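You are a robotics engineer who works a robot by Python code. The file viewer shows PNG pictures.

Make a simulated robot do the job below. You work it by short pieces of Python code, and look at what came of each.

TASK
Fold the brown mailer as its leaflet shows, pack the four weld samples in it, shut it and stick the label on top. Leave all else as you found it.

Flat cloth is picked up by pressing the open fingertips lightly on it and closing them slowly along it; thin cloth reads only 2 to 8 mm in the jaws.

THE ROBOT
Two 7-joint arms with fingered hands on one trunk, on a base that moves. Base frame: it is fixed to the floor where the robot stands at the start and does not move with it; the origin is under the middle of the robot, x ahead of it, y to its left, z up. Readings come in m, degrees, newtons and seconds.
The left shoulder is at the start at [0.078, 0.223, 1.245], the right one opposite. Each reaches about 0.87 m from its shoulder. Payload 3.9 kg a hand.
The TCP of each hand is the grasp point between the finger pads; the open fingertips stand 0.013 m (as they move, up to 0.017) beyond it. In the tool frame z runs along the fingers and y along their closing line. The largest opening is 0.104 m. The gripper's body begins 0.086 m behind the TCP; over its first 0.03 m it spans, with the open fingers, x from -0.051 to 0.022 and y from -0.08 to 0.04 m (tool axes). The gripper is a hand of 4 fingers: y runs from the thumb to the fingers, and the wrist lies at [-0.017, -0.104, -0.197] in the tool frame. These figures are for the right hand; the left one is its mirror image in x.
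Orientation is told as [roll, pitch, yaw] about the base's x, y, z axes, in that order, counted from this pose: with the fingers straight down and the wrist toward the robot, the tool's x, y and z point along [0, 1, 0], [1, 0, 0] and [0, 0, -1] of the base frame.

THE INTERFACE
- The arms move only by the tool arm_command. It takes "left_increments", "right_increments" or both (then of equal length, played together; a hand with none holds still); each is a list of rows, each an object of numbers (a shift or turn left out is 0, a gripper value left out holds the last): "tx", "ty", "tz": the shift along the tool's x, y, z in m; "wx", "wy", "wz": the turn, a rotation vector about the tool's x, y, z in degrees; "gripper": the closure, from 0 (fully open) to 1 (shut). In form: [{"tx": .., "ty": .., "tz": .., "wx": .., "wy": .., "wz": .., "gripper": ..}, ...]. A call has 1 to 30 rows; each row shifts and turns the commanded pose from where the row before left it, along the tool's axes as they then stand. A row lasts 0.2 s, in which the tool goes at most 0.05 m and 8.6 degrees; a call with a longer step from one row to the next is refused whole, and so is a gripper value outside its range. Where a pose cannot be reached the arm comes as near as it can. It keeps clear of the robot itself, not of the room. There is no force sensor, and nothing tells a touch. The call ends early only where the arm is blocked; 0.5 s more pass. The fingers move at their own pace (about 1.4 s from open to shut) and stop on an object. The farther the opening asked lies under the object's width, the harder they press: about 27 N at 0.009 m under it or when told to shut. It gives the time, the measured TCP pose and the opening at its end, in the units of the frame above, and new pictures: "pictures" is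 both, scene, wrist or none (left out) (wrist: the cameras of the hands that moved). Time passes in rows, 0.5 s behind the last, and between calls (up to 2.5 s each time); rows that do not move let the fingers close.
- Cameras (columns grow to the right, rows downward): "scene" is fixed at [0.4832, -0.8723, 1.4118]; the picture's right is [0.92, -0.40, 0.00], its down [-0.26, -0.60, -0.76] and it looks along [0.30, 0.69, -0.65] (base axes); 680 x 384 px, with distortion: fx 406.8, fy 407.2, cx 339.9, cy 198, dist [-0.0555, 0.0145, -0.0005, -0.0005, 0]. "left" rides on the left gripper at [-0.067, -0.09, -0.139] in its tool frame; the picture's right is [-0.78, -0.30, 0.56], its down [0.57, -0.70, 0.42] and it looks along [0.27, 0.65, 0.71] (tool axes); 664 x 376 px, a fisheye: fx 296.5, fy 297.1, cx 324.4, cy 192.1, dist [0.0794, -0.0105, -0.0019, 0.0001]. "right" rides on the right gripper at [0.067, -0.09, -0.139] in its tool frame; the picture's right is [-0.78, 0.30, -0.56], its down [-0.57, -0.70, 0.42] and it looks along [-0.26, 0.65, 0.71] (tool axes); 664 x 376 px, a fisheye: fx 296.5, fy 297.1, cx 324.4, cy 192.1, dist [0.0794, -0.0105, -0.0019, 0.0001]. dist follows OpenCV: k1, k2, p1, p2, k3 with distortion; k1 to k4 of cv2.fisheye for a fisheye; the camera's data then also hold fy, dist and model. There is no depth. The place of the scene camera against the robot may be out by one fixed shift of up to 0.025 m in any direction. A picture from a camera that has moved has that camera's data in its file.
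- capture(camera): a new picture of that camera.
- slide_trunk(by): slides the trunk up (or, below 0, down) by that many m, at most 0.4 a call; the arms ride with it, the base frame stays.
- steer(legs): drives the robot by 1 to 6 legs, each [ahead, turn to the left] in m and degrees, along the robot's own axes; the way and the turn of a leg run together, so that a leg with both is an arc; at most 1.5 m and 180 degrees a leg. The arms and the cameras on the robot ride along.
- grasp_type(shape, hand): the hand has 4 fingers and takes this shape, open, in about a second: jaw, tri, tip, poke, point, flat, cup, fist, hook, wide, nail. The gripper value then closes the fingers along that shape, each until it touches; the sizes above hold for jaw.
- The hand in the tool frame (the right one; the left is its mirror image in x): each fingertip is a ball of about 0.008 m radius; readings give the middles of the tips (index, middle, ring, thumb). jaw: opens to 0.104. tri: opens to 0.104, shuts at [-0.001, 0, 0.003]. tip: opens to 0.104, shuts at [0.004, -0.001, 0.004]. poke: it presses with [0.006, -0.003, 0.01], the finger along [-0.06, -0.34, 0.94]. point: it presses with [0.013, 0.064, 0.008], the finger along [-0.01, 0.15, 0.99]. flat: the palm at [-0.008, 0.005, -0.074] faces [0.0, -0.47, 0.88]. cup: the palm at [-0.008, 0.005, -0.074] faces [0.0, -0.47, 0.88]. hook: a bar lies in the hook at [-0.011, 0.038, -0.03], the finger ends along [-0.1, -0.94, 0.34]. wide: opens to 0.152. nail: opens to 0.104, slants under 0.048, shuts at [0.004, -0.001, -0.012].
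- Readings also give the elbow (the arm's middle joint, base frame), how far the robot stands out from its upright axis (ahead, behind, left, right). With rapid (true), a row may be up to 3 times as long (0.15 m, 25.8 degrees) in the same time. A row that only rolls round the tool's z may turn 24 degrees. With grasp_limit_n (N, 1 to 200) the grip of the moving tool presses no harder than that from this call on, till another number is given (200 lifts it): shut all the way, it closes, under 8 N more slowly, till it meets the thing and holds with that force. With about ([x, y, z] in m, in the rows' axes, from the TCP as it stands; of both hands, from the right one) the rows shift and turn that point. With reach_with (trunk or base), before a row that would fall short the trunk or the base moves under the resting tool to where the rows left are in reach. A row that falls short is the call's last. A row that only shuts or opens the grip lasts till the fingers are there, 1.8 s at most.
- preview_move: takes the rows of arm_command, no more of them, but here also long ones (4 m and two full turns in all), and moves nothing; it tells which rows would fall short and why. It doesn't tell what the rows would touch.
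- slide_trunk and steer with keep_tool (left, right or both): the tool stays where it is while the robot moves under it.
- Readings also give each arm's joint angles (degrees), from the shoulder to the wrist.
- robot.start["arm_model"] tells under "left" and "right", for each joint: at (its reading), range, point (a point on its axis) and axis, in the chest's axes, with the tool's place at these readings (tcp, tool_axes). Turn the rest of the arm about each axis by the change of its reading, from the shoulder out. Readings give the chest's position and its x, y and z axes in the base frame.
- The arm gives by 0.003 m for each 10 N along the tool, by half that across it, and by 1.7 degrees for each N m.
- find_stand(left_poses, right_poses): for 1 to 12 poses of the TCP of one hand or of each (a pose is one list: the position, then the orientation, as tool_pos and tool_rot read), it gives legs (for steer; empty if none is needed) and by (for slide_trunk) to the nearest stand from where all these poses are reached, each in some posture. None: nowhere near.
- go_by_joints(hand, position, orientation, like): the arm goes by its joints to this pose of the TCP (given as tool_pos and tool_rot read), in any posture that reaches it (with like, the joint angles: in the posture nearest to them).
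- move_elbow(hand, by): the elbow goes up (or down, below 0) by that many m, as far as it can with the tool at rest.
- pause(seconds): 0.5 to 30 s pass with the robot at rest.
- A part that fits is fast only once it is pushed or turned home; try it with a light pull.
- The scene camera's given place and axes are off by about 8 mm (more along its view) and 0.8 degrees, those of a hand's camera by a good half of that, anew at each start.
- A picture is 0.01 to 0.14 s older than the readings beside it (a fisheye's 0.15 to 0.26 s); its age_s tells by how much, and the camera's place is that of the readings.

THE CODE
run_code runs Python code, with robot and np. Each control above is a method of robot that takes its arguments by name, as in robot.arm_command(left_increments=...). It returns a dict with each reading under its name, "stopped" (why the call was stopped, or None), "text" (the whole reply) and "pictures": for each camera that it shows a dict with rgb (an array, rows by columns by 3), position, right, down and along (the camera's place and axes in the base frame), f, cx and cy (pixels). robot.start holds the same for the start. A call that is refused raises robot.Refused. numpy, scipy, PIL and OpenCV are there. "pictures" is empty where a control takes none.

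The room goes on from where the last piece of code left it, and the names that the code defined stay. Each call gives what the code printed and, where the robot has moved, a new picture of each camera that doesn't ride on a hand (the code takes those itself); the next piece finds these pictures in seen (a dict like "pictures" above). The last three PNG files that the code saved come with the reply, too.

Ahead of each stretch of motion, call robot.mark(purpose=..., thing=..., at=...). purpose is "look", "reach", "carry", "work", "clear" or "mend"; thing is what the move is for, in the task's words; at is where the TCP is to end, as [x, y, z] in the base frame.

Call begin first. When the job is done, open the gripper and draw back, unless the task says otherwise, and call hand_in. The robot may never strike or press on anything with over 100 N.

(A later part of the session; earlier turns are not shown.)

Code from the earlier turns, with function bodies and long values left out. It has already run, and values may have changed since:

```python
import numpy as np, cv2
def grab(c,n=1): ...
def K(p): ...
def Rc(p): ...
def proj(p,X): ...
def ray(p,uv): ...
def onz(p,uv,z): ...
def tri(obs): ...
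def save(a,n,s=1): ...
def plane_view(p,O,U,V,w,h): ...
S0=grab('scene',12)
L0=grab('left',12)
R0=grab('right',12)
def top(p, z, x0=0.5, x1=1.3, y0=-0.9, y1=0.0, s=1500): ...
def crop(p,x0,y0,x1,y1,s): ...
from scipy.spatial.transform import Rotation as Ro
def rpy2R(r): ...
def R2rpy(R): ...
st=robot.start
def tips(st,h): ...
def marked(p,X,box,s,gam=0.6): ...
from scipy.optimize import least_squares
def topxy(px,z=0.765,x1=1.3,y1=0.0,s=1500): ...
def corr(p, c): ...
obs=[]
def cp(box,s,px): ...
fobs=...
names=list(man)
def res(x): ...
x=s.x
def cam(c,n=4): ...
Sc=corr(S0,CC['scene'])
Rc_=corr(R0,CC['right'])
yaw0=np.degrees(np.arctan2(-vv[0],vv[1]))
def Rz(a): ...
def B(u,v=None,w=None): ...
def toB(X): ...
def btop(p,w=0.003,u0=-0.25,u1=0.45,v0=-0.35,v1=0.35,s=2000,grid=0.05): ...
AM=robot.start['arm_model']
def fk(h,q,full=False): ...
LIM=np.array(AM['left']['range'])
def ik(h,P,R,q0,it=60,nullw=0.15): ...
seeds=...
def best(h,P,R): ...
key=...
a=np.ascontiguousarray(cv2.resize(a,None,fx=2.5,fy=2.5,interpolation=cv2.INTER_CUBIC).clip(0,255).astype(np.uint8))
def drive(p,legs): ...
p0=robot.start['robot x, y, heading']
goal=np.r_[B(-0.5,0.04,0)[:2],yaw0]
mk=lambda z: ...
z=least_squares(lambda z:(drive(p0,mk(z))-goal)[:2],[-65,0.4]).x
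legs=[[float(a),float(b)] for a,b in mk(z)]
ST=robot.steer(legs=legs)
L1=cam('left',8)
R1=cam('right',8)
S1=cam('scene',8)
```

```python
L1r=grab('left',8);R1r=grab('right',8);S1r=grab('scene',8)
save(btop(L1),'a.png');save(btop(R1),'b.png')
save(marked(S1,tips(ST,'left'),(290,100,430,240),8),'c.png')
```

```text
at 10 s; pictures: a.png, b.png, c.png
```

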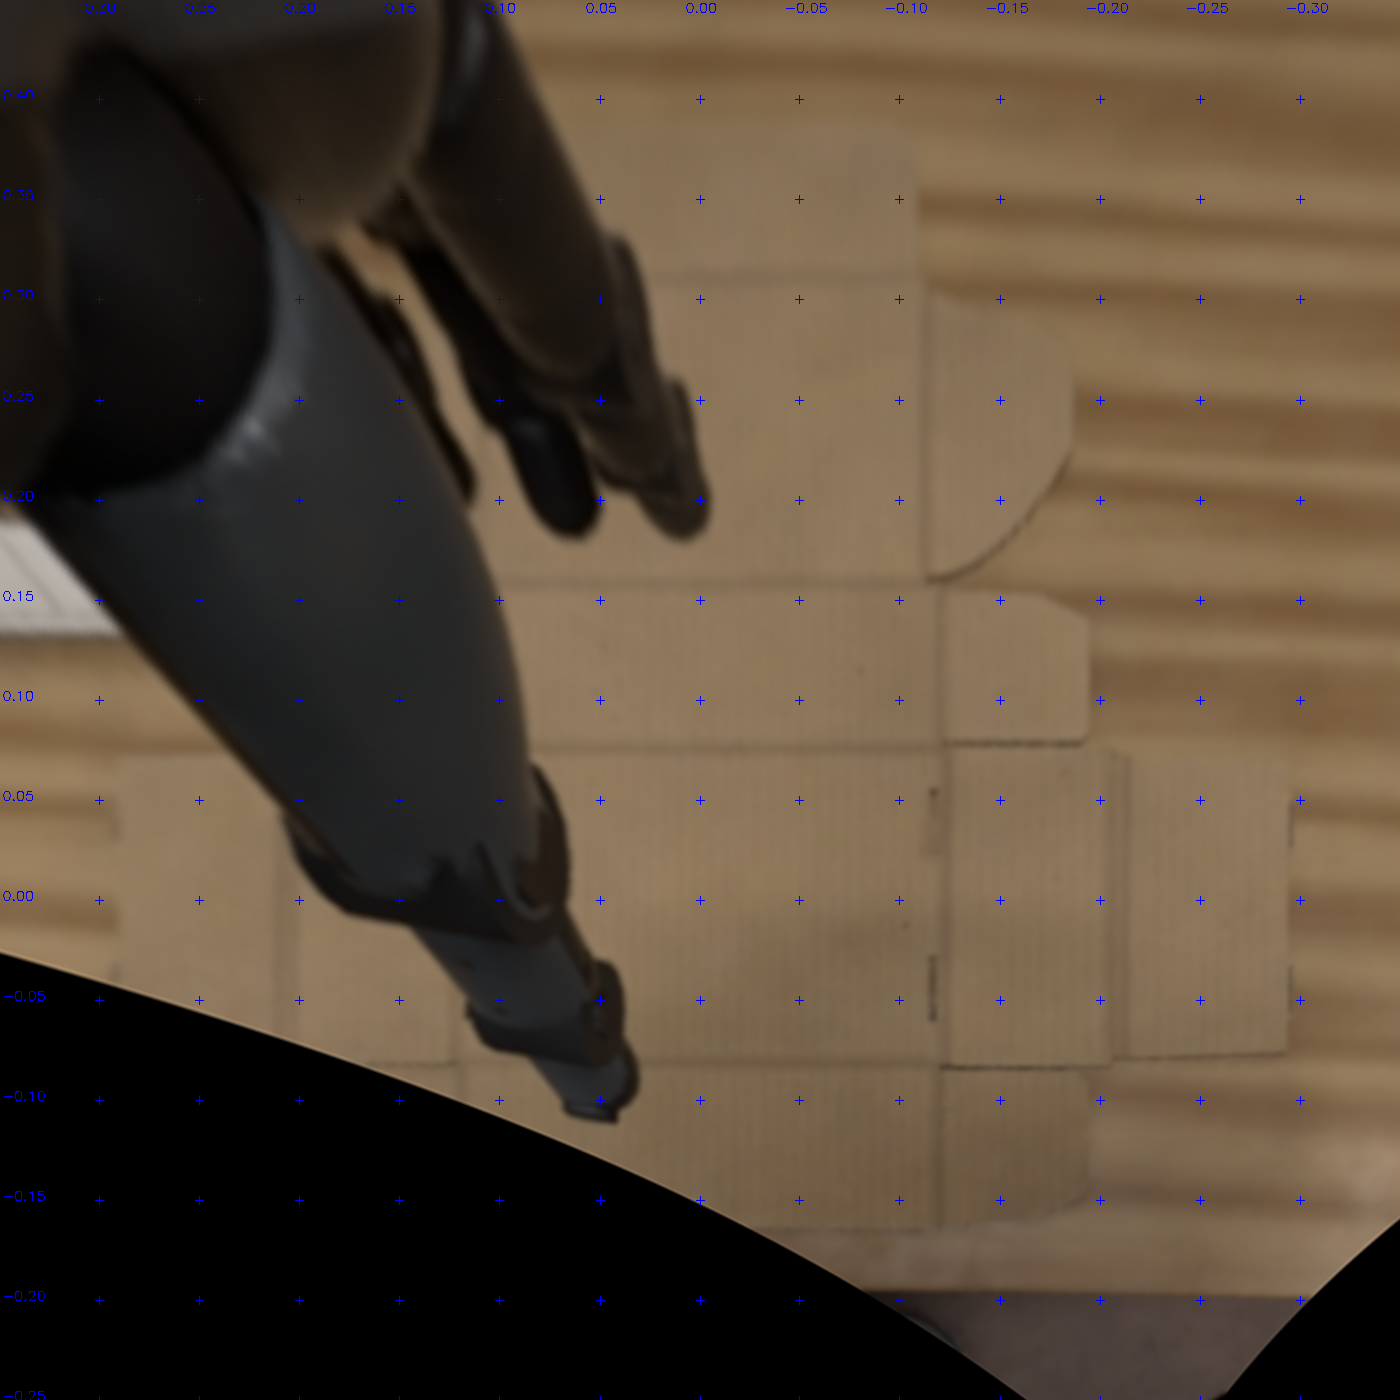

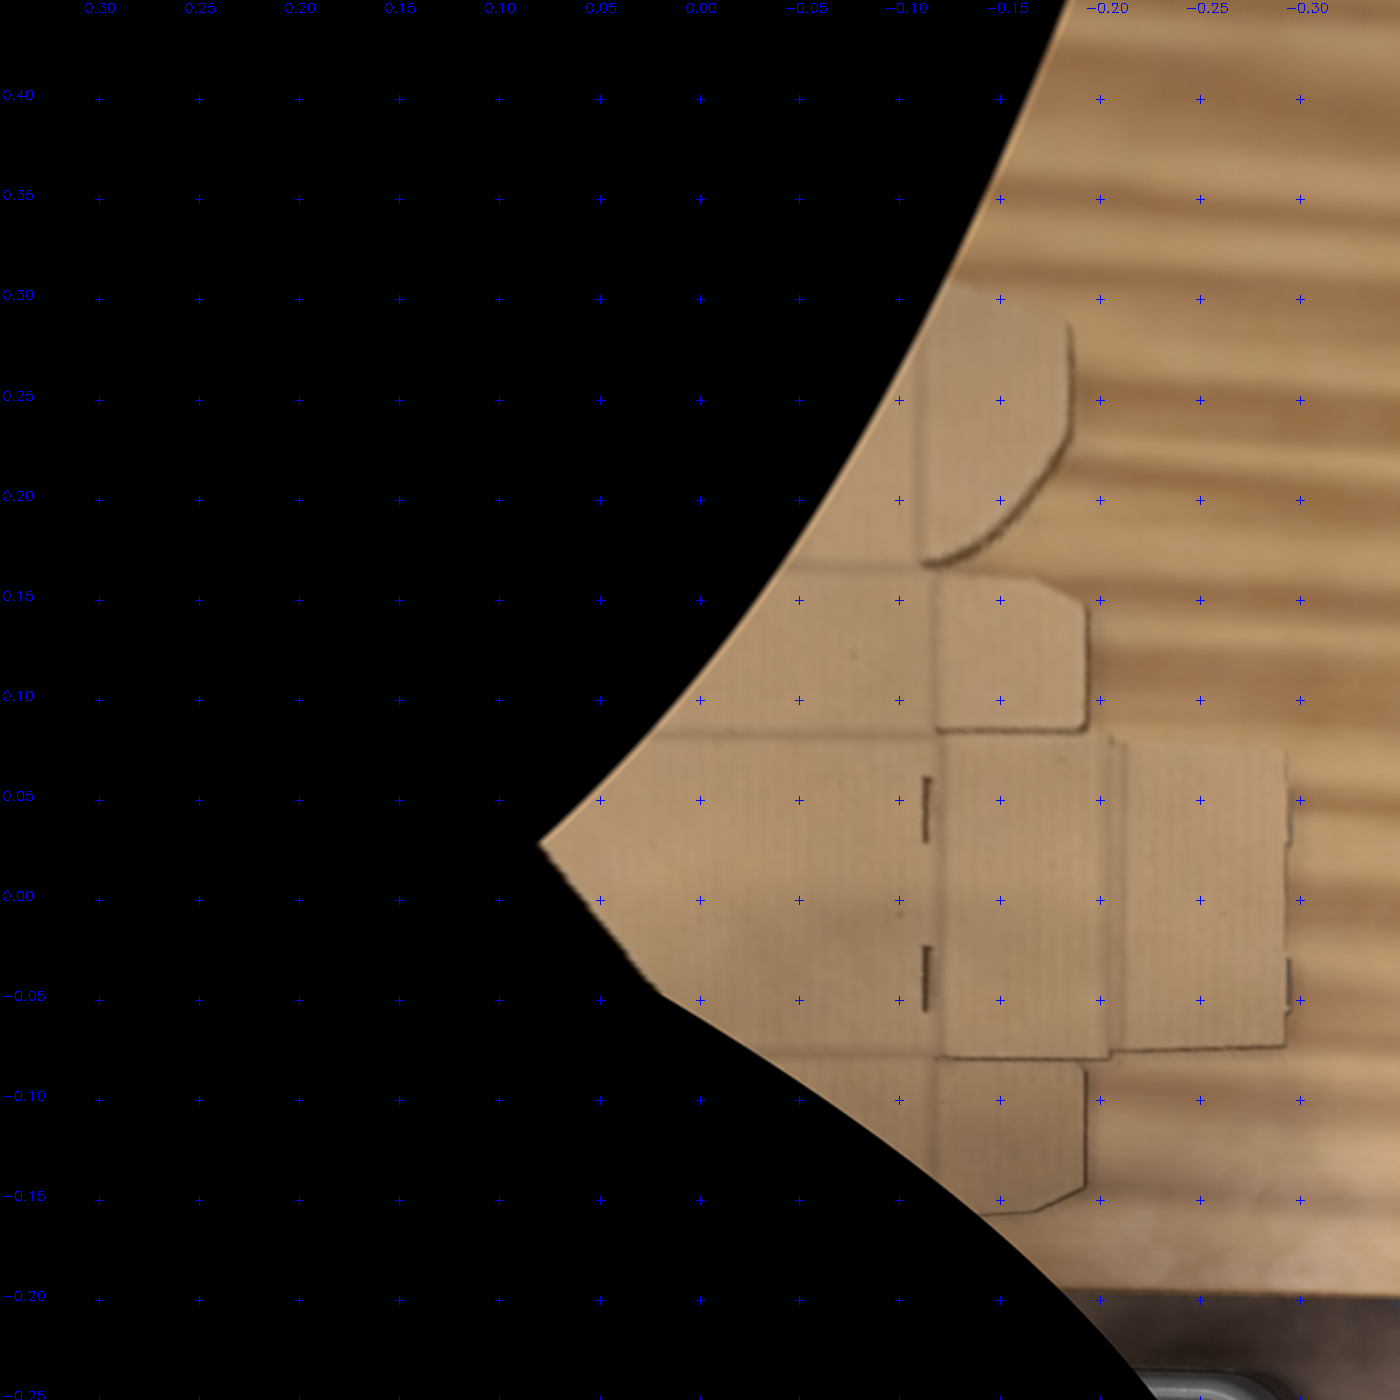

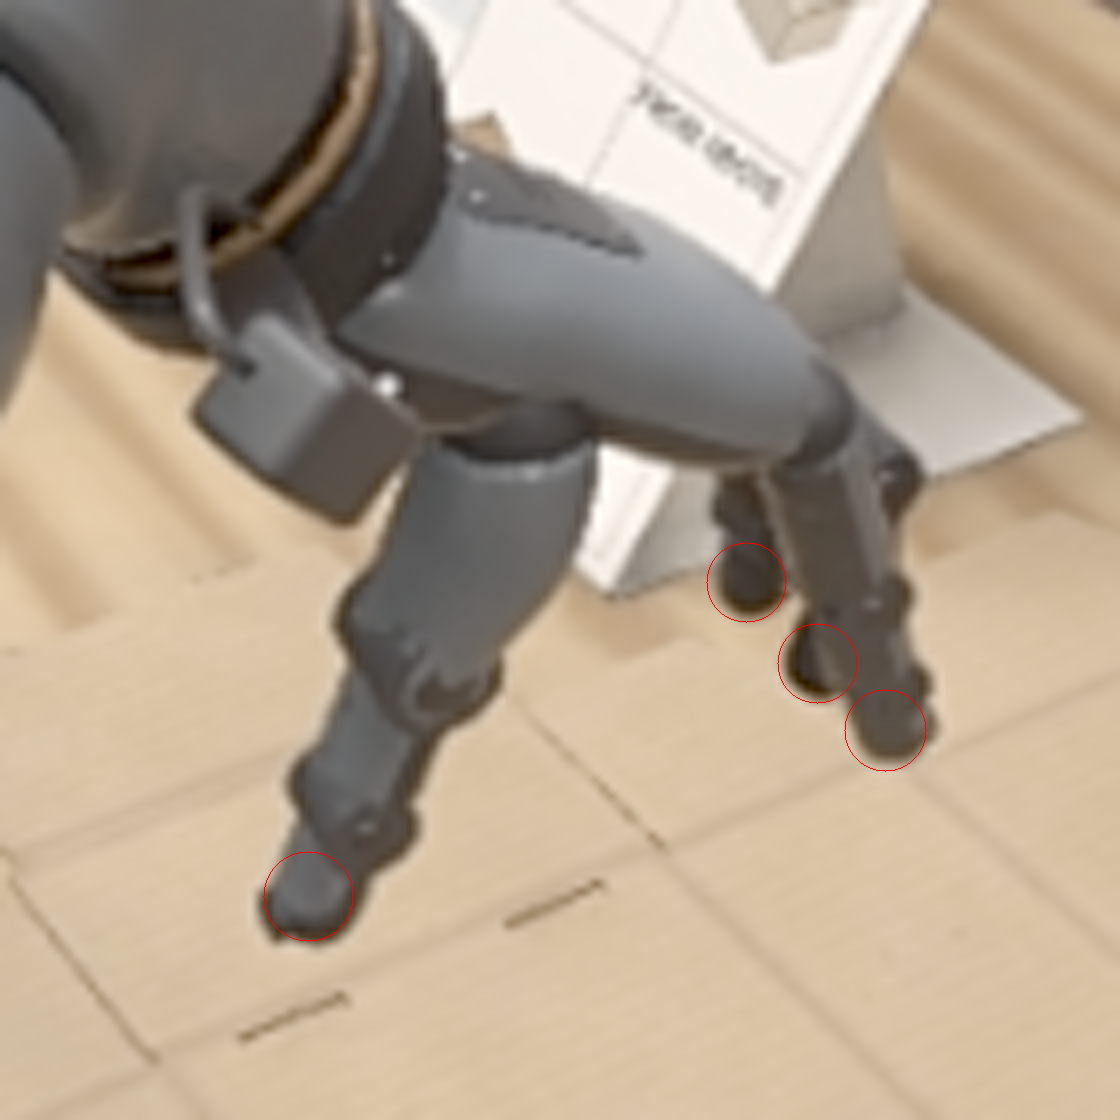

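```python
def bt(px,w=0.003,u1=0.45,v1=0.35,s=2000): return B(u1-(px[1]+.5)/s,v1-(px[0]+.5)/s,w)
new={'sRB1':[None,(934,788),(927,777)],'sRB2':[None,(934,856),(927,842)],'sRF1':[None,(933,955),(926,946)],'sRF2':[None,(934,1021),(926,1011)],
'BR':[None,(943,744),(940,731)],'FR':[None,(943,1067),(940,1058)],'lidR':[None,(930,581),(925,565)],'ftR':[None,(940,1229),None],'tuckR':[None,(918,276),None],
'st1':[(859,664),(860,670),(855,654)],'st2':[(905,920),(905,925),(899,914)],'st3':[(1068,766),(1064,772),(1062,760)],'st4':[(1226,918),(1225,923),(1223,914)],'FL':[None,(458,1064),None]}
views=[(S0,0),(L0,1),(R0,2),(L1r,1),(R1r,2)]
obs2=list(obs)
for k,v in new.items():
    for (vi,pc),px in zip([(0,Sc),(3,L1),(4,R1)],v):
        if px: obs2.append((k,vi,proj(pc,bt(px))[0]))
TL1=tips(ST,'left')
fobs2=fobs+[(0,TL1[i],cp((290,100),8,px)) for i,px in enumerate([(891,722),(821,662),(752,577),(309,897)])]
names2=names+['st1','st2','st3','st4']
def res2(x):
    cs=[]
    for j,(p,i) in enumerate(views):
        c=x[6*i:6*i+6].copy()
        if j>0: c=c+x[19+6*(j-1):19+6*j]
        cs.append(corr(p,c))
    z=x[18]; XY=x[43:].reshape(-1,2); r=[]
    for k,i,uv in obs2: r+=list((proj(cs[i],[*XY[names2.index(k)],z])[0]-uv)/0.5)
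    for i,X,uv in fobs2: r+=list((proj(corr(views[i][0],x[6*i:6*i+6]),X)[0]-uv)/1.0)
    r+=list(x[0:3]/0.6)+list(x[3:6]/0.017)
    for i in(1,2): r+=list(x[6*i:6*i+3]/0.4)+list(x[6*i+3:6*i+6]/0.003)
    r+=list((x[19:43].reshape(4,6)/[.08,.08,.08,.0008,.0008,.0008]).ravel())
    return np.array(r)
x0=np.r_[x[:19],np.zeros(24),x[19:],np.array([bt(new[k][0])[:2] for k in names2[-4:]]).ravel()]
s=least_squares(res2,x0); x2=s.x
print(x2[:18].reshape(3,6),x2[18],np.sqrt(np.mean(s.fun**2)));print(x2[19:43].reshape(4,6))
print(np.sqrt(np.diag(np.linalg.inv(s.jac.T@s.jac)))[:19])
CC={'scene':x2[0:6].copy(),'left':x2[6:12].copy(),'right':x2[12:18].copy()}
PTS=dict(zip(names2,x2[43:].reshape(-1,2))); ZB=x2[18]
C0=np.mean([PTS[k] for k in('BL','FL','FR','BR')],0)
vv=(PTS['BL']+PTS['FL']-PTS['FR']-PTS['BR']); yaw0=np.degrees(np.arctan2(-vv[0],vv[1]));print(C0,yaw0)
BF={'o':np.r_[C0,ZB-0.003],'R':Rz(yaw0)}
for k in PTS: print(k,toB(np.r_[PTS[k],ZB]))
save(crop(R1r,20,40,240,200,6),'a.png');save(crop(L1r,320,280,400,376,12),'b.png');save(crop(R1r,260,290,350,376,12),'c.png')
```

```text
[[-0.2891 -0.081  -0.7619  0.0091  0.0147  0.0104]
 [ 0.0018  0.7122  0.0913 -0.0017 -0.0009 -0.0019]
 [-0.0225 -0.1814 -0.1091 -0.002  -0.0026 -0.0007]] 0.7820734841883901 0.5838481017115247
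[[-0.0362  0.0569 -0.0131  0.0004  0.0001 -0.0002]
 [ 0.014   0.023   0.0782 -0.0001 -0.0005 -0.0002]
 [ 0.05   -0.0406  0.0138 -0.0008 -0.0005 -0.0001]
 [-0.0288 -0.0321 -0.0622 -0.0006  0.0006  0.    ]]
[0.1485 0.1658 0.0942 0.0021 0.0018 0.0012 0.1327 0.1386 0.1096 0.0006 0.0007 0.0009 0.1332 0.1265 0.1126 0.0006 0.0007 0.0009 0.001 ]
[ 0.7671 -0.4164] 9.441234937488556
sLB1 [0.058  0.1165 0.003 ]
sLB2 [0.0252 0.1172 0.003 ]
sLF1 [-0.0255  0.1166  0.003 ]
sLF2 [-0.0591  0.1171  0.003 ]
sRB1 [ 0.0584 -0.1168  0.003 ]
sRB2 [ 0.0254 -0.1163  0.003 ]
sRF1 [-0.0255 -0.1165  0.003 ]
sRF2 [-0.0583 -0.1165  0.003 ]
BL [0.0798 0.1222 0.003 ]
FL [-0.0798  0.1223  0.003 ]
FR [-0.0809 -0.1223  0.003 ]
BR [ 0.0809 -0.1222  0.003 ]
notch [-0.1513 -0.0004  0.003 ]
innerLF [-0.0745  0.2928  0.003 ]
ftL [-0.1621  0.1198  0.003 ]
ftR [-0.1622 -0.1199  0.003 ]
lidL [0.1611 0.1156 0.003 ]
lidR [ 0.1627 -0.1152  0.003 ]
earLF [-0.1572  0.1698  0.003 ]
tuckR [ 0.3165 -0.1094  0.003 ]
tuckL [0.3141 0.1062 0.003 ]
st1 [ 0.1182 -0.0801  0.003 ]
st2 [-0.0099 -0.1025  0.003 ]
st3 [ 0.067 -0.183  0.003]
st4 [-0.0089 -0.263   0.003 ]
at 10 s; pictures: a.png, b.png, c.png
```

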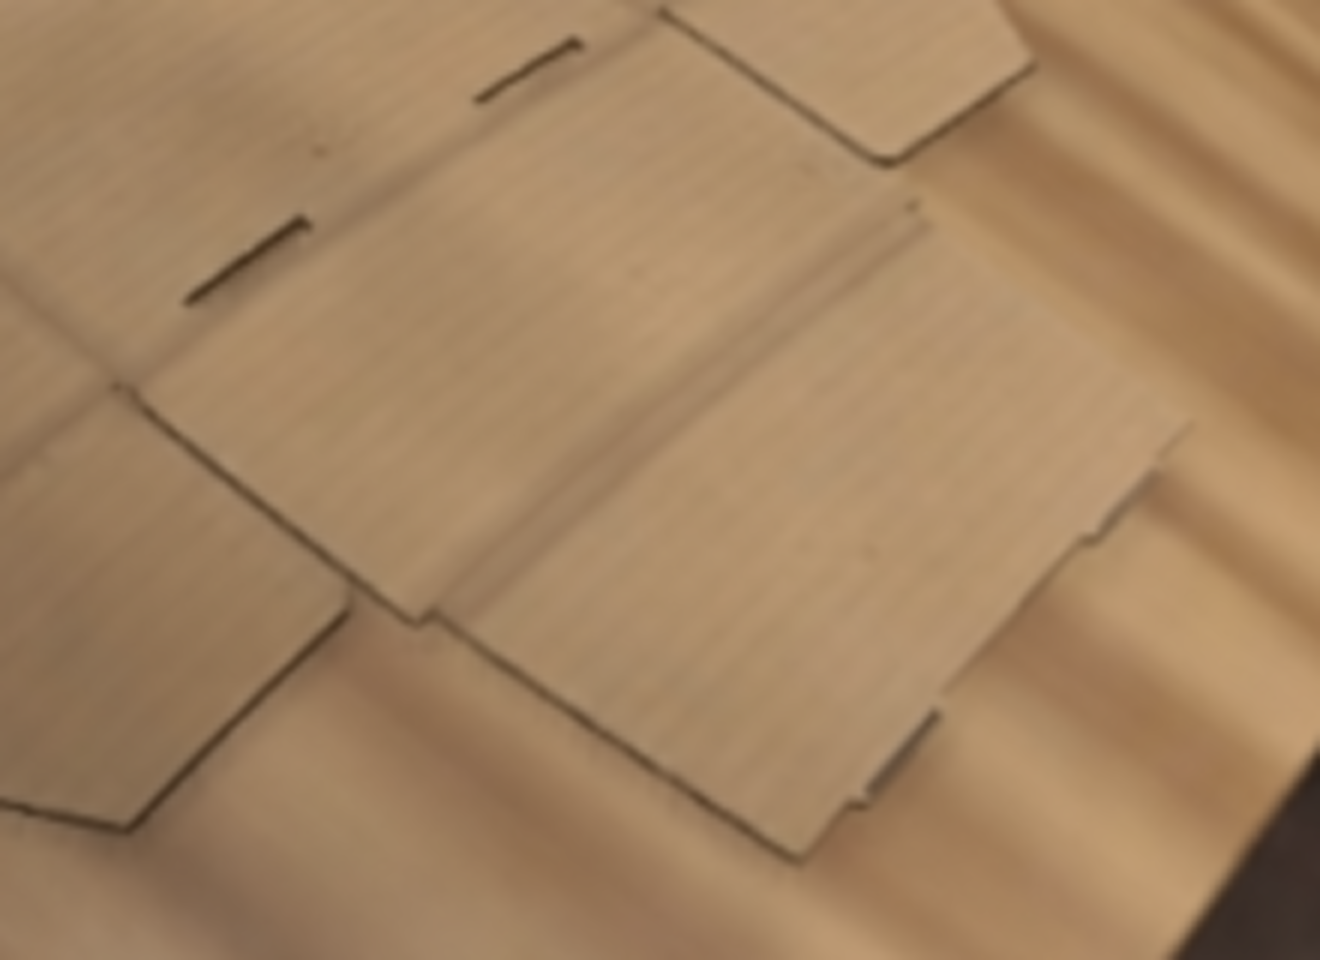

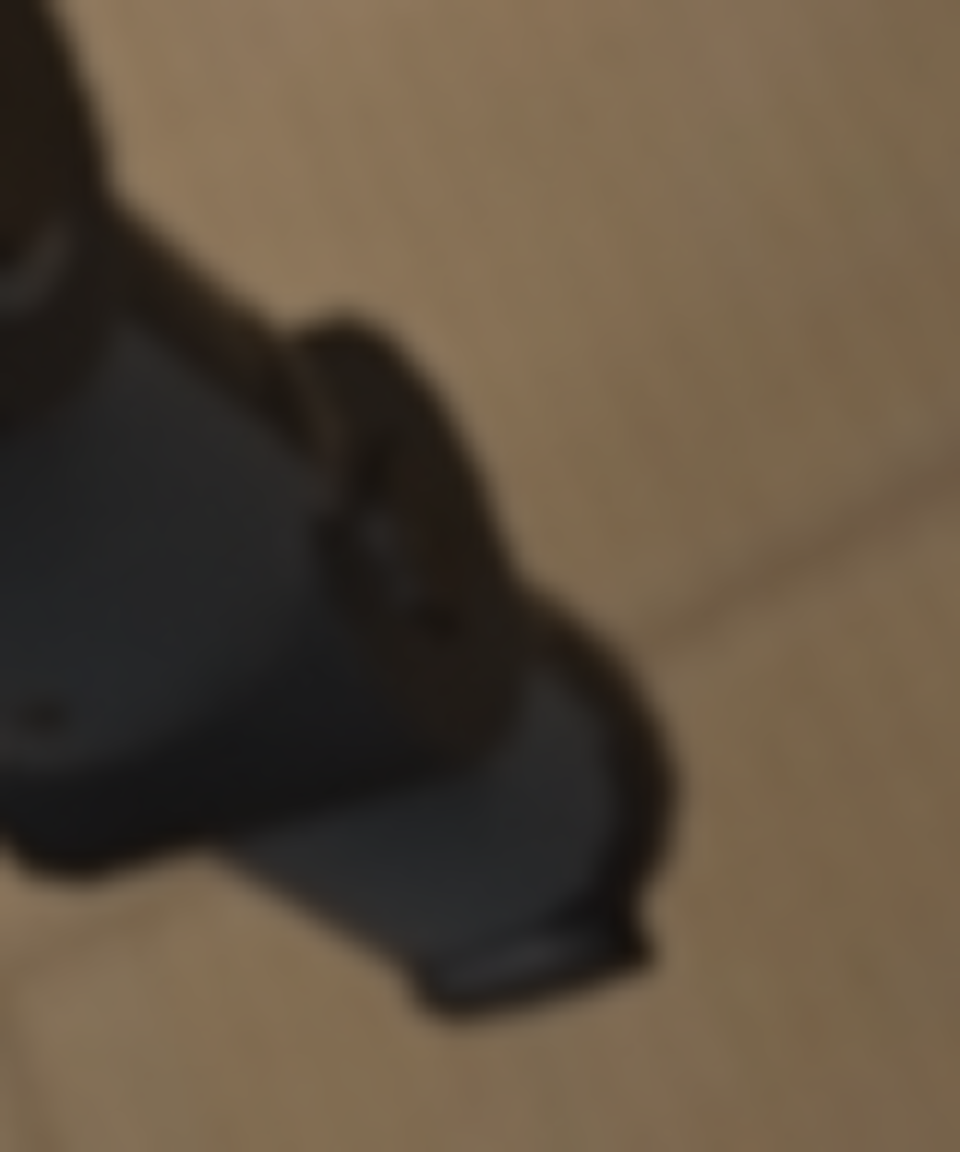

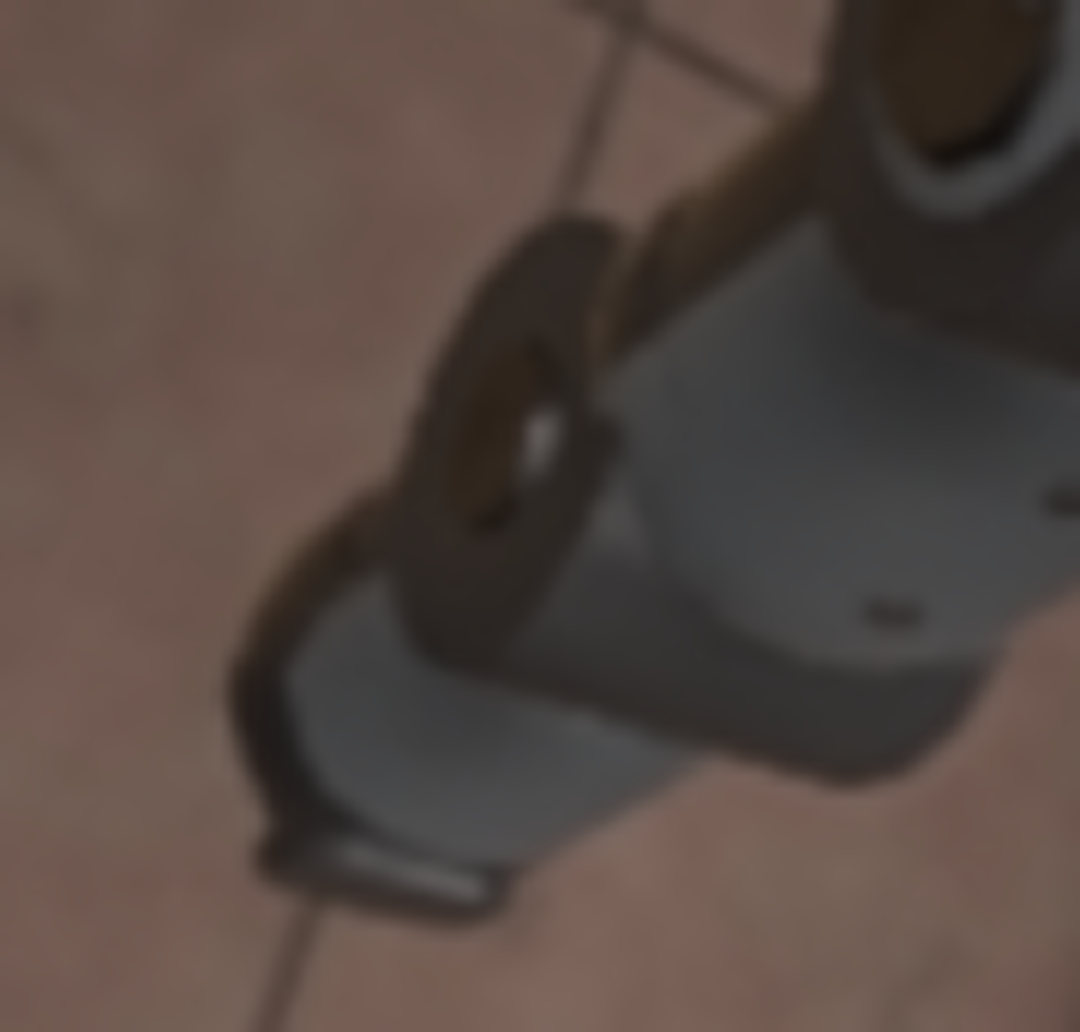

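```python
BF={'o':np.r_[C0,0.780],'R':Rz(yaw0)}
S1=corr(S1r,CC['scene']);L1=corr(L1r,CC['left']);R1=corr(R1r,CC['right'])
Pl=np.array(ST['left_tool_pos']);Rl=rpy2R(ST['left_tool_rot'])
for nm,s_,l_ in [('tIP',(368,828),cp((320,280),12,(385,540))),('tMCP',(440,693),cp((200,100),4,(485,775))),('nail',(277,938),cp((320,280),12,(655,960))),('iPIP',(873,603),cp((200,100),4,(365,225))),('iDIP',(905,685),cp((200,100),4,(437,252))),('iMCP',(820,420),cp((200,100),4,(185,160))),('ttip',(309,897),cp((200,100),4,(640,990)))]:
    X,e=tri([(S1,cp((290,100),8,s_)),(L1,l_)]);print(nm,(X-Pl)@Rl,e)
# side view of right hand at start in its own y-z plane
Sc=corr(S0,CC['scene']);Pr=np.array(st['right_tool_pos']);Rr=rpy2R(st['right_tool_rot'])
def toolview(p,P,R,xx,y0=-0.2,y1=0.12,z0=-0.28,z1=0.04,s=3000):
    a=plane_view(p,P+R@[xx,y0,z0],R@[0,y1-y0,0],R@[0,0,z1-z0],int((y1-y0)*s),int((z1-z0)*s)); a=np.ascontiguousarray((255*(np.clip(a,0,255)/255)**0.6).astype(np.uint8))
    for y in np.arange(y0,y1,0.02):
        for z in np.arange(z0,z1,0.02): cv2.drawMarker(a,(int((y-y0)*s),int((z-z0)*s)),(255,0,0),cv2.MARKER_CROSS,5,1)
        cv2.putText(a,'%.2f'%y,(int((y-y0)*s),12),0,0.4,(255,0,0),1)
    for z in np.arange(z0,z1,0.02): cv2.putText(a,'%.2f'%z,(0,int((z-z0)*s)),0,0.4,(255,0,0),1)
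    return a
save(toolview(Sc,np.array(st['left_tool_pos']),rpy2R(st['left_tool_rot']),0.0),'a.png')
save(toolview(S1,Pl,Rl,0.0),'b.png')
```

```text
tIP [-0.0125 -0.0554 -0.0228] [array([0.1, 0. ]), array([-0. ,  0.5])]
tMCP [-0.0212 -0.0487 -0.0554] [array([-0.9,  0.3]), array([-0.5, -3.4])]
nail [-0.0056 -0.0697  0.002 ] [array([0.1, 0. ]), array([-0.1,  0.3])]
iPIP [-0.0194  0.0442 -0.0362] [array([-0.1,  0.5]), array([-1.1, -0.6])]
iDIP [-0.0204  0.0536 -0.0146] [array([-0.1,  0.3]), array([-0.7, -0.4])]
iMCP [-0.0144  0.032  -0.0739] [array([0.1, 2.3]), array([-6. , -1.6])]
ttip [-0.0022 -0.0614 -0.0012] [array([0.1, 0. ]), array([-0.1,  0.2])]
at 10 s; pictures: a.png, b.png
```

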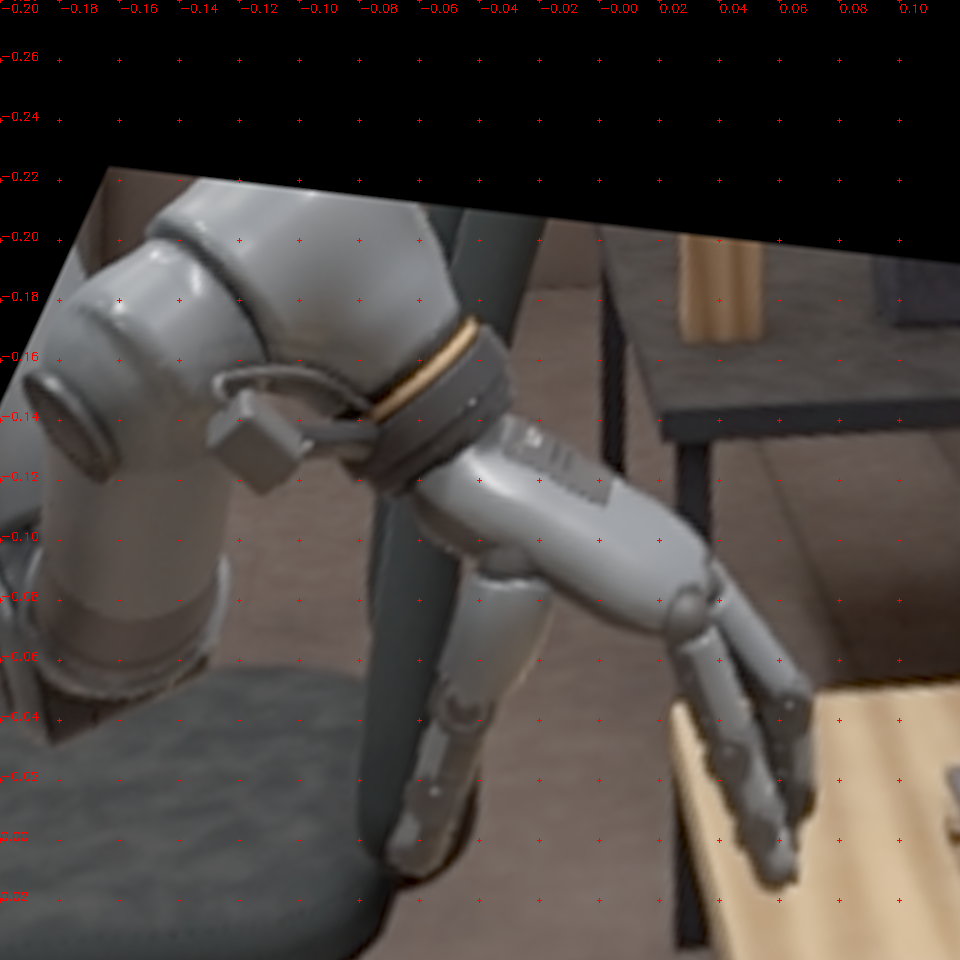

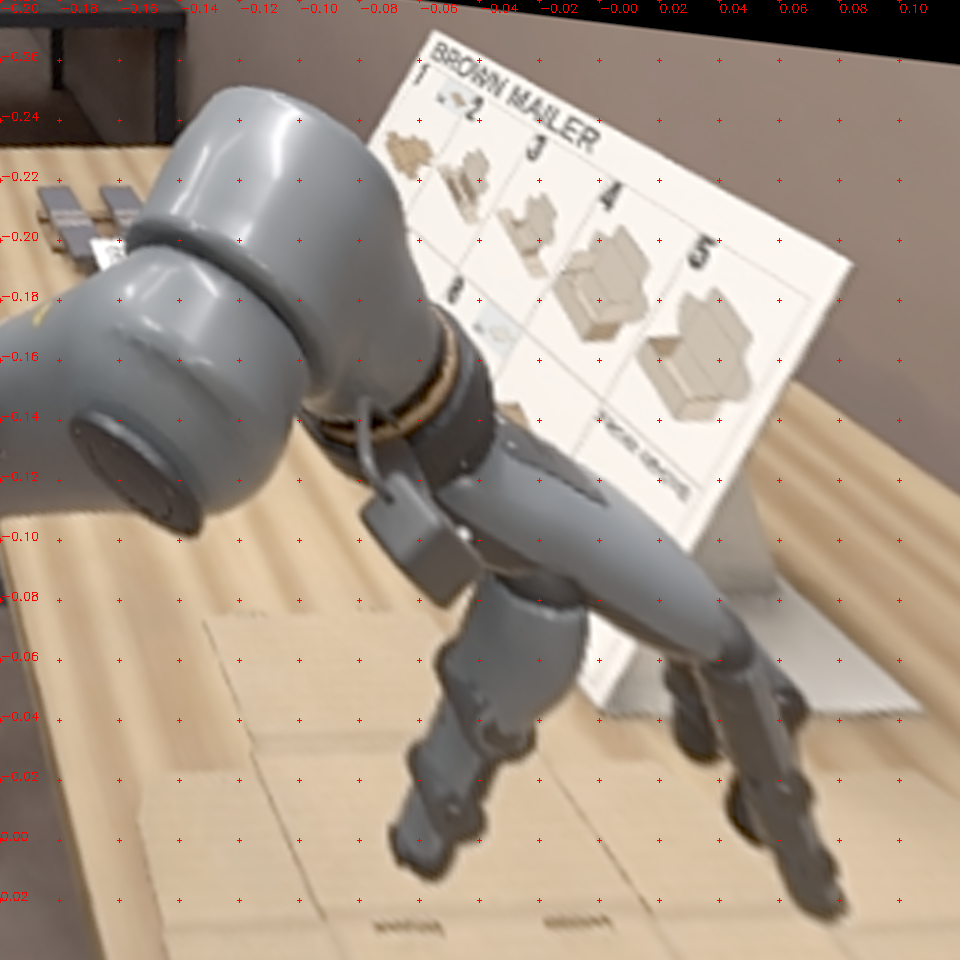

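```python
from scipy.interpolate import PchipInterpolator
from scipy.spatial.transform import Slerp
TF={'o':BF['o'].copy(),'R':BF['R'].copy()}   # table frame = blank's first frame
def T(u,v=None,w=None):
    p=np.asarray(u,float) if v is None else np.array([u,v,w],float); return TF['o']+p@TF['R'].T
def toT(X): return (np.asarray(X)-TF['o'])@TF['R']
def setbox(u,v,a): BF['o']=T(u,v,0);BF['R']=TF['R']@Rz(a)
def Rax(ax,a): return Ro.from_rotvec(np.array(ax,float)/np.linalg.norm(ax)*a,degrees=True).as_matrix()
def OB(r,p,y): return BF['R']@rpy2R([r,p,y])
def meas(h,s=None):
    s=s or ST; return np.array(s[h+'_tool_pos']),rpy2R(s[h+'_tool_rot'])
CMD={h:meas(h) for h in('left','right')}; GR={'left':0.,'right':0.}
def ang(Ra,Rb): return np.degrees(np.linalg.norm(Ro.from_matrix(Ra.T@Rb).as_rotvec()))
def path(h,wps,v=0.04,w=8.0,start=None,ease=True,n=None):
    # wps: (P,R or None,g or None); smooth curve through them, sampled in rows
    P0,R0_,g0=start or (*CMD[h],GR[h]); Ps=[P0];Rs=[R0_];gs=[g0];ts=[0.]
    for wp in wps:
        P=np.array(wp[0],float);R=wp[1] if len(wp)>1 and wp[1] is not None else Rs[-1];g=wp[2] if len(wp)>2 and wp[2] is not None else gs[-1]
        vv_=wp[3] if len(wp)>3 else v
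        ts.append(ts[-1]+max(np.linalg.norm(P-Ps[-1])/vv_,ang(Rs[-1],R)/w,abs(g-gs[-1])/0.2,1e-3));Ps.append(P);Rs.append(R);gs.append(g)
    fp=PchipInterpolator(ts,np.array(Ps)@TF['R']);fr=Slerp(ts,Ro.from_matrix(Rs));N=n or int(np.ceil(ts[-1]))+(1 if ease else 0)
    while True:
        d=np.ones(N)
        if ease and N>2: d[0]=d[-1]=0.5
        t=np.clip(np.cumsum(d)/d.sum()*ts[-1],0,ts[-1])
        out=[(TF['R']@fp(x),fr(x).as_matrix(),float(np.interp(x,ts,gs))) for x in t]
        pr=[(P0,R0_,g0)]+out
        if all(np.linalg.norm(a[0]-b[0])<0.0495 and ang(a[1],b[1])<8.5 for a,b in zip(pr,pr[1:])): return out
        N+=1
def rows(h,ps,start=None):
    P,R=start or CMD[h];o=[]
    for p,r,g in ps:
        t=R.T@(p-P);w=Ro.from_matrix(R.T@r).as_rotvec(degrees=True)
        o.append(dict(tx=float(t[0]),ty=float(t[1]),tz=float(t[2]),wx=float(w[0]),wy=float(w[1]),wz=float(w[2]),gripper=float(np.clip(g,0,1))));P,R=p,r
    return o
def report():
    for h in('left','right'):
        P,R=meas(h);print(h,'B',toB(P),'err mm',np.round((P-CMD[h][0])@BF['R']*1000,1),'deg %.1f'%ang(R,CMD[h][1]),'w',ST[h+'_gripper_width'],'q',ST[h+'_joint angles'])
KNOWN=('t:','left_','right_','trunk travel','robot x','stands out','chest ')
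def play(left=None,right=None,quiet=False,**kw):
    global ST
    D={h:list(p) for h,p in(('left',left),('right',right)) if p}; N=max(len(p) for p in D.values())
    for h in D: D[h]+=[D[h][-1]]*(N-len(D[h]))
    k=int(np.ceil(N/30));cs=int(np.ceil(N/k))
    for i in range(0,N,cs):
        ST=robot.arm_command(**{h+'_increments':rows(h,D[h][i:i+cs]) for h in D},**kw)
        for h in D: e=D[h][i:i+cs][-1];CMD[h]=(e[0],e[1]);GR[h]=e[2]
        ex=[l for l in ST['text'].split('\n') if not l.startswith(KNOWN)]
        if ex: print('TEXT',ex)
        if ST['stopped']: print('STOPPED',ST['stopped']);report();return False
    if not quiet: report()
    return True
def sync(*hs):
    for h in hs or('left','right'): CMD[h]=meas(h)
def prev(left=None,right=None):
    D={h:list(p) for h,p in(('left',left),('right',right)) if p}; N=max(len(p) for p in D.values())
    for h in D:
        D[h]+=[D[h][-1]]*(N-len(D[h]))
        if N>30: D[h]=[D[h][int(round(i))] for i in np.linspace(0,N-1,30)]
    r=robot.preview_move(**{h+'_increments':rows(h,D[h]) for h in D});print(N,'rows:',r['text']);return r
def mark(pu,th,P): robot.mark(purpose=pu,thing=th,at=[round(float(a),4) for a in P])
# ---- box model
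ANG=dict(F=0,K=0,lid=0,tuck=0,**{k+s:0 for k in('eF','eK','S','sp','I','d') for s in 'LR'})
def panels(A=None):
    A={**ANG,**(A or {})};out={}
    def ch(par,pt,ax,a):
        R,t=par;Ri=Rax(ax,a);pt=np.array([*pt,0.001]);return (R@Ri,R@(pt-Ri@pt)+t)
    def add(n,X,pts): out[n]=B(np.array([[*p,0.001] for p in pts])@X[0].T+X[1])
    I=(np.eye(3),np.zeros(3));add('floor',I,[(-.0805,-.1223),(-.0805,.1223),(.0805,.1223),(.0805,-.1223)])
    F=ch(I,(-.0805,0),(0,1,0),A['F']);add('F',F,[(-.0805,-.12),(-.0805,.12),(-.162,.12),(-.162,-.12)])
    Kk=ch(I,(.0805,0),(0,-1,0),A['K']);add('K',Kk,[(.0805,-.12),(.0805,.12),(.162,.12),(.162,-.12)])
    Ld=ch(Kk,(.162,0),(0,-1,0),A['lid']);add('lid',Ld,[(.162,-.112),(.162,.112),(.316,.112),(.316,-.112)])
    Tk=ch(Ld,(.316,0),(0,-1,0),A['tuck']);add('tuck',Tk,[(.316,-.108),(.316,.108),(.378,.107),(.392,.092),(.392,-.092),(.378,-.107)])
    for n,s in(('L',1),('R',-1)):
        for k,X,e in(('eF',F,-1),('eK',Kk,1)):
            add(k+n,ch(X,(0,s*.12),(s,0,0),A[k+n]),[(e*a,s*b) for a,b in[(.082,.12),(.082,.19),(.086,.194),(.144,.194),(.156,.17),(.16,.12)]])
        S=ch(I,(0,s*.1235),(s,0,0),A['S'+n]);add('S'+n,S,[(-.081,s*.1235),(.081,s*.1235),(.081,s*.206),(-.081,s*.206)])
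        Sp=ch(S,(0,s*.206),(s,0,0),A['sp'+n]);add('sp'+n,Sp,[(-.077,s*.206),(.077,s*.206),(.077,s*.213),(-.077,s*.213)])
        In=ch(Sp,(0,s*.213),(s,0,0),A['I'+n]);add('I'+n,In,[(-.077,s*.213),(.077,s*.213),(.074,s*.293),(-.074,s*.293)])
        add('d'+n,ch(Ld,(0,s*.112),(s,0,0),A['d'+n]),[(a,s*b) for a,b in[(.163,.112),(.17,.137),(.19,.161),(.228,.186),(.282,.186),(.308,.112)]])
    return out
def over(p,A=None,s=2,box=None,gam=0.8,extra=None,draw=True):
    box=box or (0,0,p['rgb'].shape[1],p['rgb'].shape[0]);a=crop(p,*box,s);a=np.ascontiguousarray((255*(np.clip(a,0,255)/255)**gam).astype(np.uint8))
    f=lambda X:((proj(p,X)-box[:2]+.5)*s-.5)
    if draw:
        for n,V in panels(A).items():
            X=np.vstack([np.linspace(V[i],V[(i+1)%len(V)],8) for i in range(len(V))])
            if ((X-p['position'])@p['along']).min()<0.0: continue
            cv2.polylines(a,[(f(X)*16).astype(np.int32)],True,(0,90,255),1,cv2.LINE_AA,4)
    if extra is not None:
        for q in f(extra): cv2.drawMarker(a,(int(q[0]),int(q[1])),(255,0,0),cv2.MARKER_CROSS,9,1)
    return a
# ---- hand model (right; spheres x,y,z,r)
def seg(a,b,ra,rb,n): return np.c_[np.linspace(a,b,n),np.linspace(ra,rb,n)]
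def jawtips(g):
    o=np.array([[.012,.06,.004],[-.011,.06,.004],[-.035,.06,0],[0,-.06,.001]]);c=np.array([[.007,.008,.004],[-.011,.008,.004],[-.03,.008,0],[0,-.009,.003]]);return o+(c-o)*g
def handsph(h,tp):
    S=[];M=np.array([[.011,.03,-.074],[-.012,.032,-.079],[-.035,.028,-.079]]);Ls=[.083,.089,.087]
    for m,t,L in zip(M,tp[:3],Ls):
        d=np.linalg.norm(t-m);n=np.cross((t-m)/d,[1,0,0]);k=(m+t)/2+n*np.sqrt(max(L*L-d*d,0))/2*0.9
        S+=[seg(m,k,.011,.01,4),seg(k,t,.01,.008,5)[1:]]
        S.append(seg([m[0]*.8-.003,-.04,-.11],m,.018,.014,5))
    m=np.array([-.006,-.032,-.09]);t=tp[3];k=(m+t)/2+np.array([0,-.003-.008*min(1,max(0,(t[1]+.06)/.05)),0]);S+=[seg(m,k,.018,.014,4),seg(k,t,.013,.008,5)[1:]]
    S.append(np.array([[-.017,-.062,-.14,.042],[-.017,-.083,-.168,.045],[-.017,-.104,-.197,.052],[.07,-.096,-.146,.022],[.045,-.08,-.143,.012]]))
    S=np.vstack(S)
    if h=='left':S[:,0]*=-1
    return S
def chest(s=None):
    s=s or ST; return np.array(s['chest position']),np.array(s['chest axes']).T
def dpoly(X,V):
    n=np.cross(V[1]-V[0],V[2]-V[1]);n/=np.linalg.norm(n);d=np.full(len(X),9.);ins=np.ones(len(X),bool)
    for i in range(len(V)):
        a,b=V[i],V[(i+1)%len(V)];e=b-a;t=np.clip((X-a)@e/(e@e),0,1);d=np.minimum(d,np.linalg.norm(X-a-t[:,None]*e,axis=1));ins&=np.cross(e,X-a)@n>=0
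    return np.where(ins,np.abs((X-V[0])@n),d)
def dbox(X,lo,hi):
    Y=toT(X);q=np.maximum(np.array(lo)-Y,Y-np.array(hi));return np.linalg.norm(np.maximum(q,0),axis=1)+np.minimum(q.max(1),0)
LEAF=T(np.array([[.135,.222,0],[.135,.65,0],[.235,.65,.29],[.235,.222,.29]]))
def spheres(h,P,R,tp,q=None):
    S=handsph(h,tp);S=np.c_[P+S[:,:3]@R.T,S[:,3]]
    if q is not None:
        c,Rch=chest();_,_,pts,axs=fk(h,q,True);e=pts[4]+axs[4]*((pts[5]-pts[4])@axs[4]);A=seg(c+Rch@e,c+Rch@pts[3],.048,.055,7);S=np.vstack([S,A])
    return S
def clear(S,A=None,lim=0.012):
    X,r=S[:,:3],S[:,3];o={}
    for n,V in panels(A).items(): d=dpoly(X,V)-r-.001;o[n]=(d.min(),d.argmin())
    for n,d in(('table',dbox(X,[-.195,-.37,-.03],[.6,1,0])),('leaf',np.minimum(dpoly(X,LEAF),dbox(X,[.135,.222,0],[.325,.65,.005]))-.01),('printer',dbox(X,[-.03,.51,0],[.1,.66,.09]))): d=d-r;o[n]=(d.min(),d.argmin())
    return ' '.join('%s:%d(#%d)'%(k,round(v[0]*1000),v[1]) for k,v in o.items() if v[0]<lim)
def track(h,ps,q=None,A=None,tp=None,every=1,show=True):
    c,Rch=chest();q=np.array(ST[h+'_joint angles']) if q is None else q
    for i,(P,R,g) in enumerate(ps):
        q,e,m=ik(h,Rch.T@(P-c),Rch.T@R,q,it=14,nullw=0.1)
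        if show and(i%every==0 or i==len(ps)-1): print(i,np.round(toB(P),3),np.round(q),'e%.3f m%d'%(e,m),clear(spheres(h,P,R,jawtips(g) if tp is None else tp,q),A[i] if isinstance(A,list) else A))
    return q
print('spheres: index 0-7 palm 8-12, middle 13-20 palm 21-25, ring 26-33 palm 34-38, thumb 39-46, wrist 47-49, cam 50-51, forearm 52+',len(handsph('left',jawtips(0))))
S=spheres('left',*meas('left'),jawtips(0),np.array(ST['left_joint angles']))
a=over(S1,s=2.5)
for x_ in S:
    c=(proj(S1,x_[:3])[0]+.5)*2.5;cv2.circle(a,(int(c[0]),int(c[1])),int(x_[3]/((x_[:3]-S1['position'])@S1['along'])*407*2.5),(255,0,0),1)
save(a,'a.png')
print(toT(ST['chest position']))
pl=path('left',[(B(0.0,0.06,0.06),OB(0,0,-70),0.5),(B(0.0,0.062,0.024),None,None,0.015)])
r=prev(left=pl);print(r.keys());track('left',pl,every=3)
```

```text
spheres: index 0-7 palm 8-12, middle 13-20 palm 21-25, ring 26-33 palm 34-38, thumb 39-46, wrist 47-49, cam 50-51, forearm 52+ 52
[-0.5028  0.0428  0.4629]
12 rows: every row is in reach
left fingertips at the last pose, as now bent (base frame): [[0.776, -0.413, 0.801], [0.796, -0.403, 0.8], [0.817, -0.391, 0.804], [0.727, -0.304, 0.803]]
dict_keys(['stopped', 'text', 'every row is in reach', 'left fingertips at the last pose, as now bent (base frame)', 'pictures'])
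0 [-0.066 -0.038  0.212] [  22.    1.  -54.  117.  -13. -107.   52.] e0.000 m7 
3 [-0.028  0.016  0.15 ] [ 17.  18. -46. 121.   8. -85.  30.] e0.000 m23 
6 [-0.005  0.051  0.095] [ 19.  31. -42. 115.  34. -67.   4.] e0.000 m29 
9 [0.    0.061 0.046] [ 23.  35. -45. 106.  52. -60. -18.] e0.000 m38 
11 [0.    0.062 0.024] [ 23.  34. -47. 103.  51. -57. -19.] e0.000 m40 floor:10(#7)
at 10 s; pictures: scene, a.png
```

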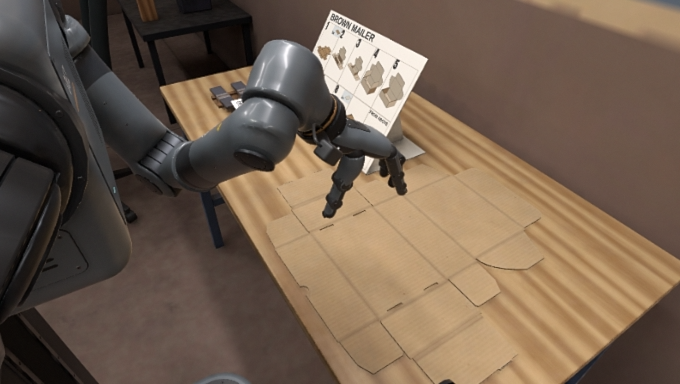

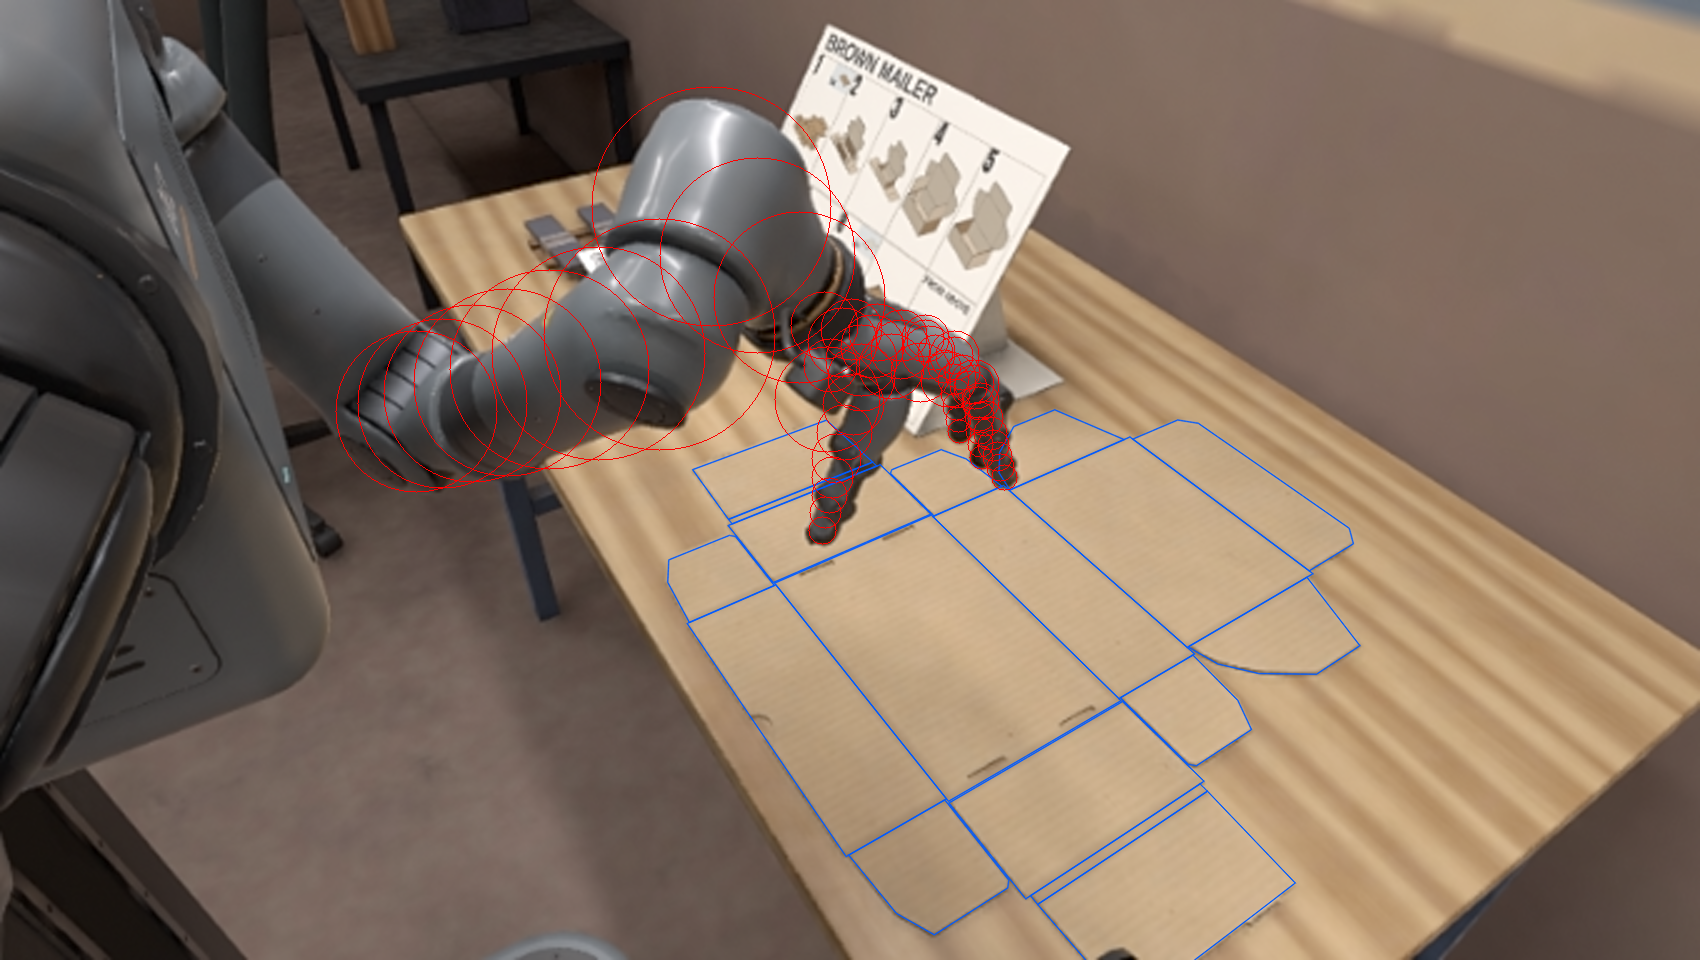

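```python
def handsph(h,tp):
    S=[];M=np.array([[.011,.03,-.074],[-.012,.032,-.079],[-.035,.028,-.079]]);Ls=[.083,.089,.087]
    for m,t,L in zip(M,tp[:3],Ls):
        d=np.linalg.norm(t-m);n=np.cross((t-m)/d,[1,0,0]);k=(m+t)/2+n*np.sqrt(max(L*L-d*d,0))/2*0.9
        S+=[seg(m,k,.011,.01,4),seg(k,t,.01,.008,5)[1:]]
        S.append(seg([m[0]*.8-.003,-.04,-.11],m,.018,.014,5))
    m=np.array([-.008,-.026,-.088]);t=tp[3];k=(m+t)/2+np.array([0,-.004-.008*min(1,max(0,(t[1]+.06)/.05)),0]);S+=[seg(m,k,.018,.014,4),seg(k,t,.013,.008,5)[1:]]
    S.append(np.array([[-.017,-.062,-.14,.038],[-.017,-.083,-.168,.042],[-.017,-.104,-.197,.048],[.07,-.096,-.146,.02],[.045,-.08,-.143,.012]]))
    S=np.vstack(S)
    if h=='left':S[:,0]*=-1
    return S
def tp_(h):
    t=np.array(ST[h+'_fingertips']); 
    if h=='left': t=t*[-1,1,1]
    return t
mark('reach','brown mailer (floor)',B(0,0.062,0.016))
play(left=pl);print(ST['left_fingertips']);print(toB(tips(ST,'left')))
L=cam('left');save(over(L),'l.png')
```

```text
TEXT ["left joints allow a turn about the tool's z of: [170.0, -110.0]"]
left B [0.0002 0.0606 0.0239] err mm [ 0.2 -1.4 -0.1] deg 0.3 w 0.0521 q [22.8, 33.9, -46.8, 103.2, 50.8, -56.8, -19.1]
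right B [-0.1315 -0.4374  0.1753] err mm [-0.2  0.   0.1] deg 0.0 w 0.1036 q [-43.9, 57.5, 28.8, 132.0, 57.7, -55.5, 12.4]
[[-0.0103, 0.0328, 0.004], [0.0114, 0.0332, 0.0046], [0.0327, 0.0339, 0.0006], [-0.0005, -0.0345, 0.0028]]
[[ 0.0019  0.0263  0.0199]
 [ 0.0224  0.0334  0.0193]
 [ 0.0426  0.0401  0.0234]
 [-0.0121  0.0928  0.0211]]
at 12 s; pictures: scene, l.png
```

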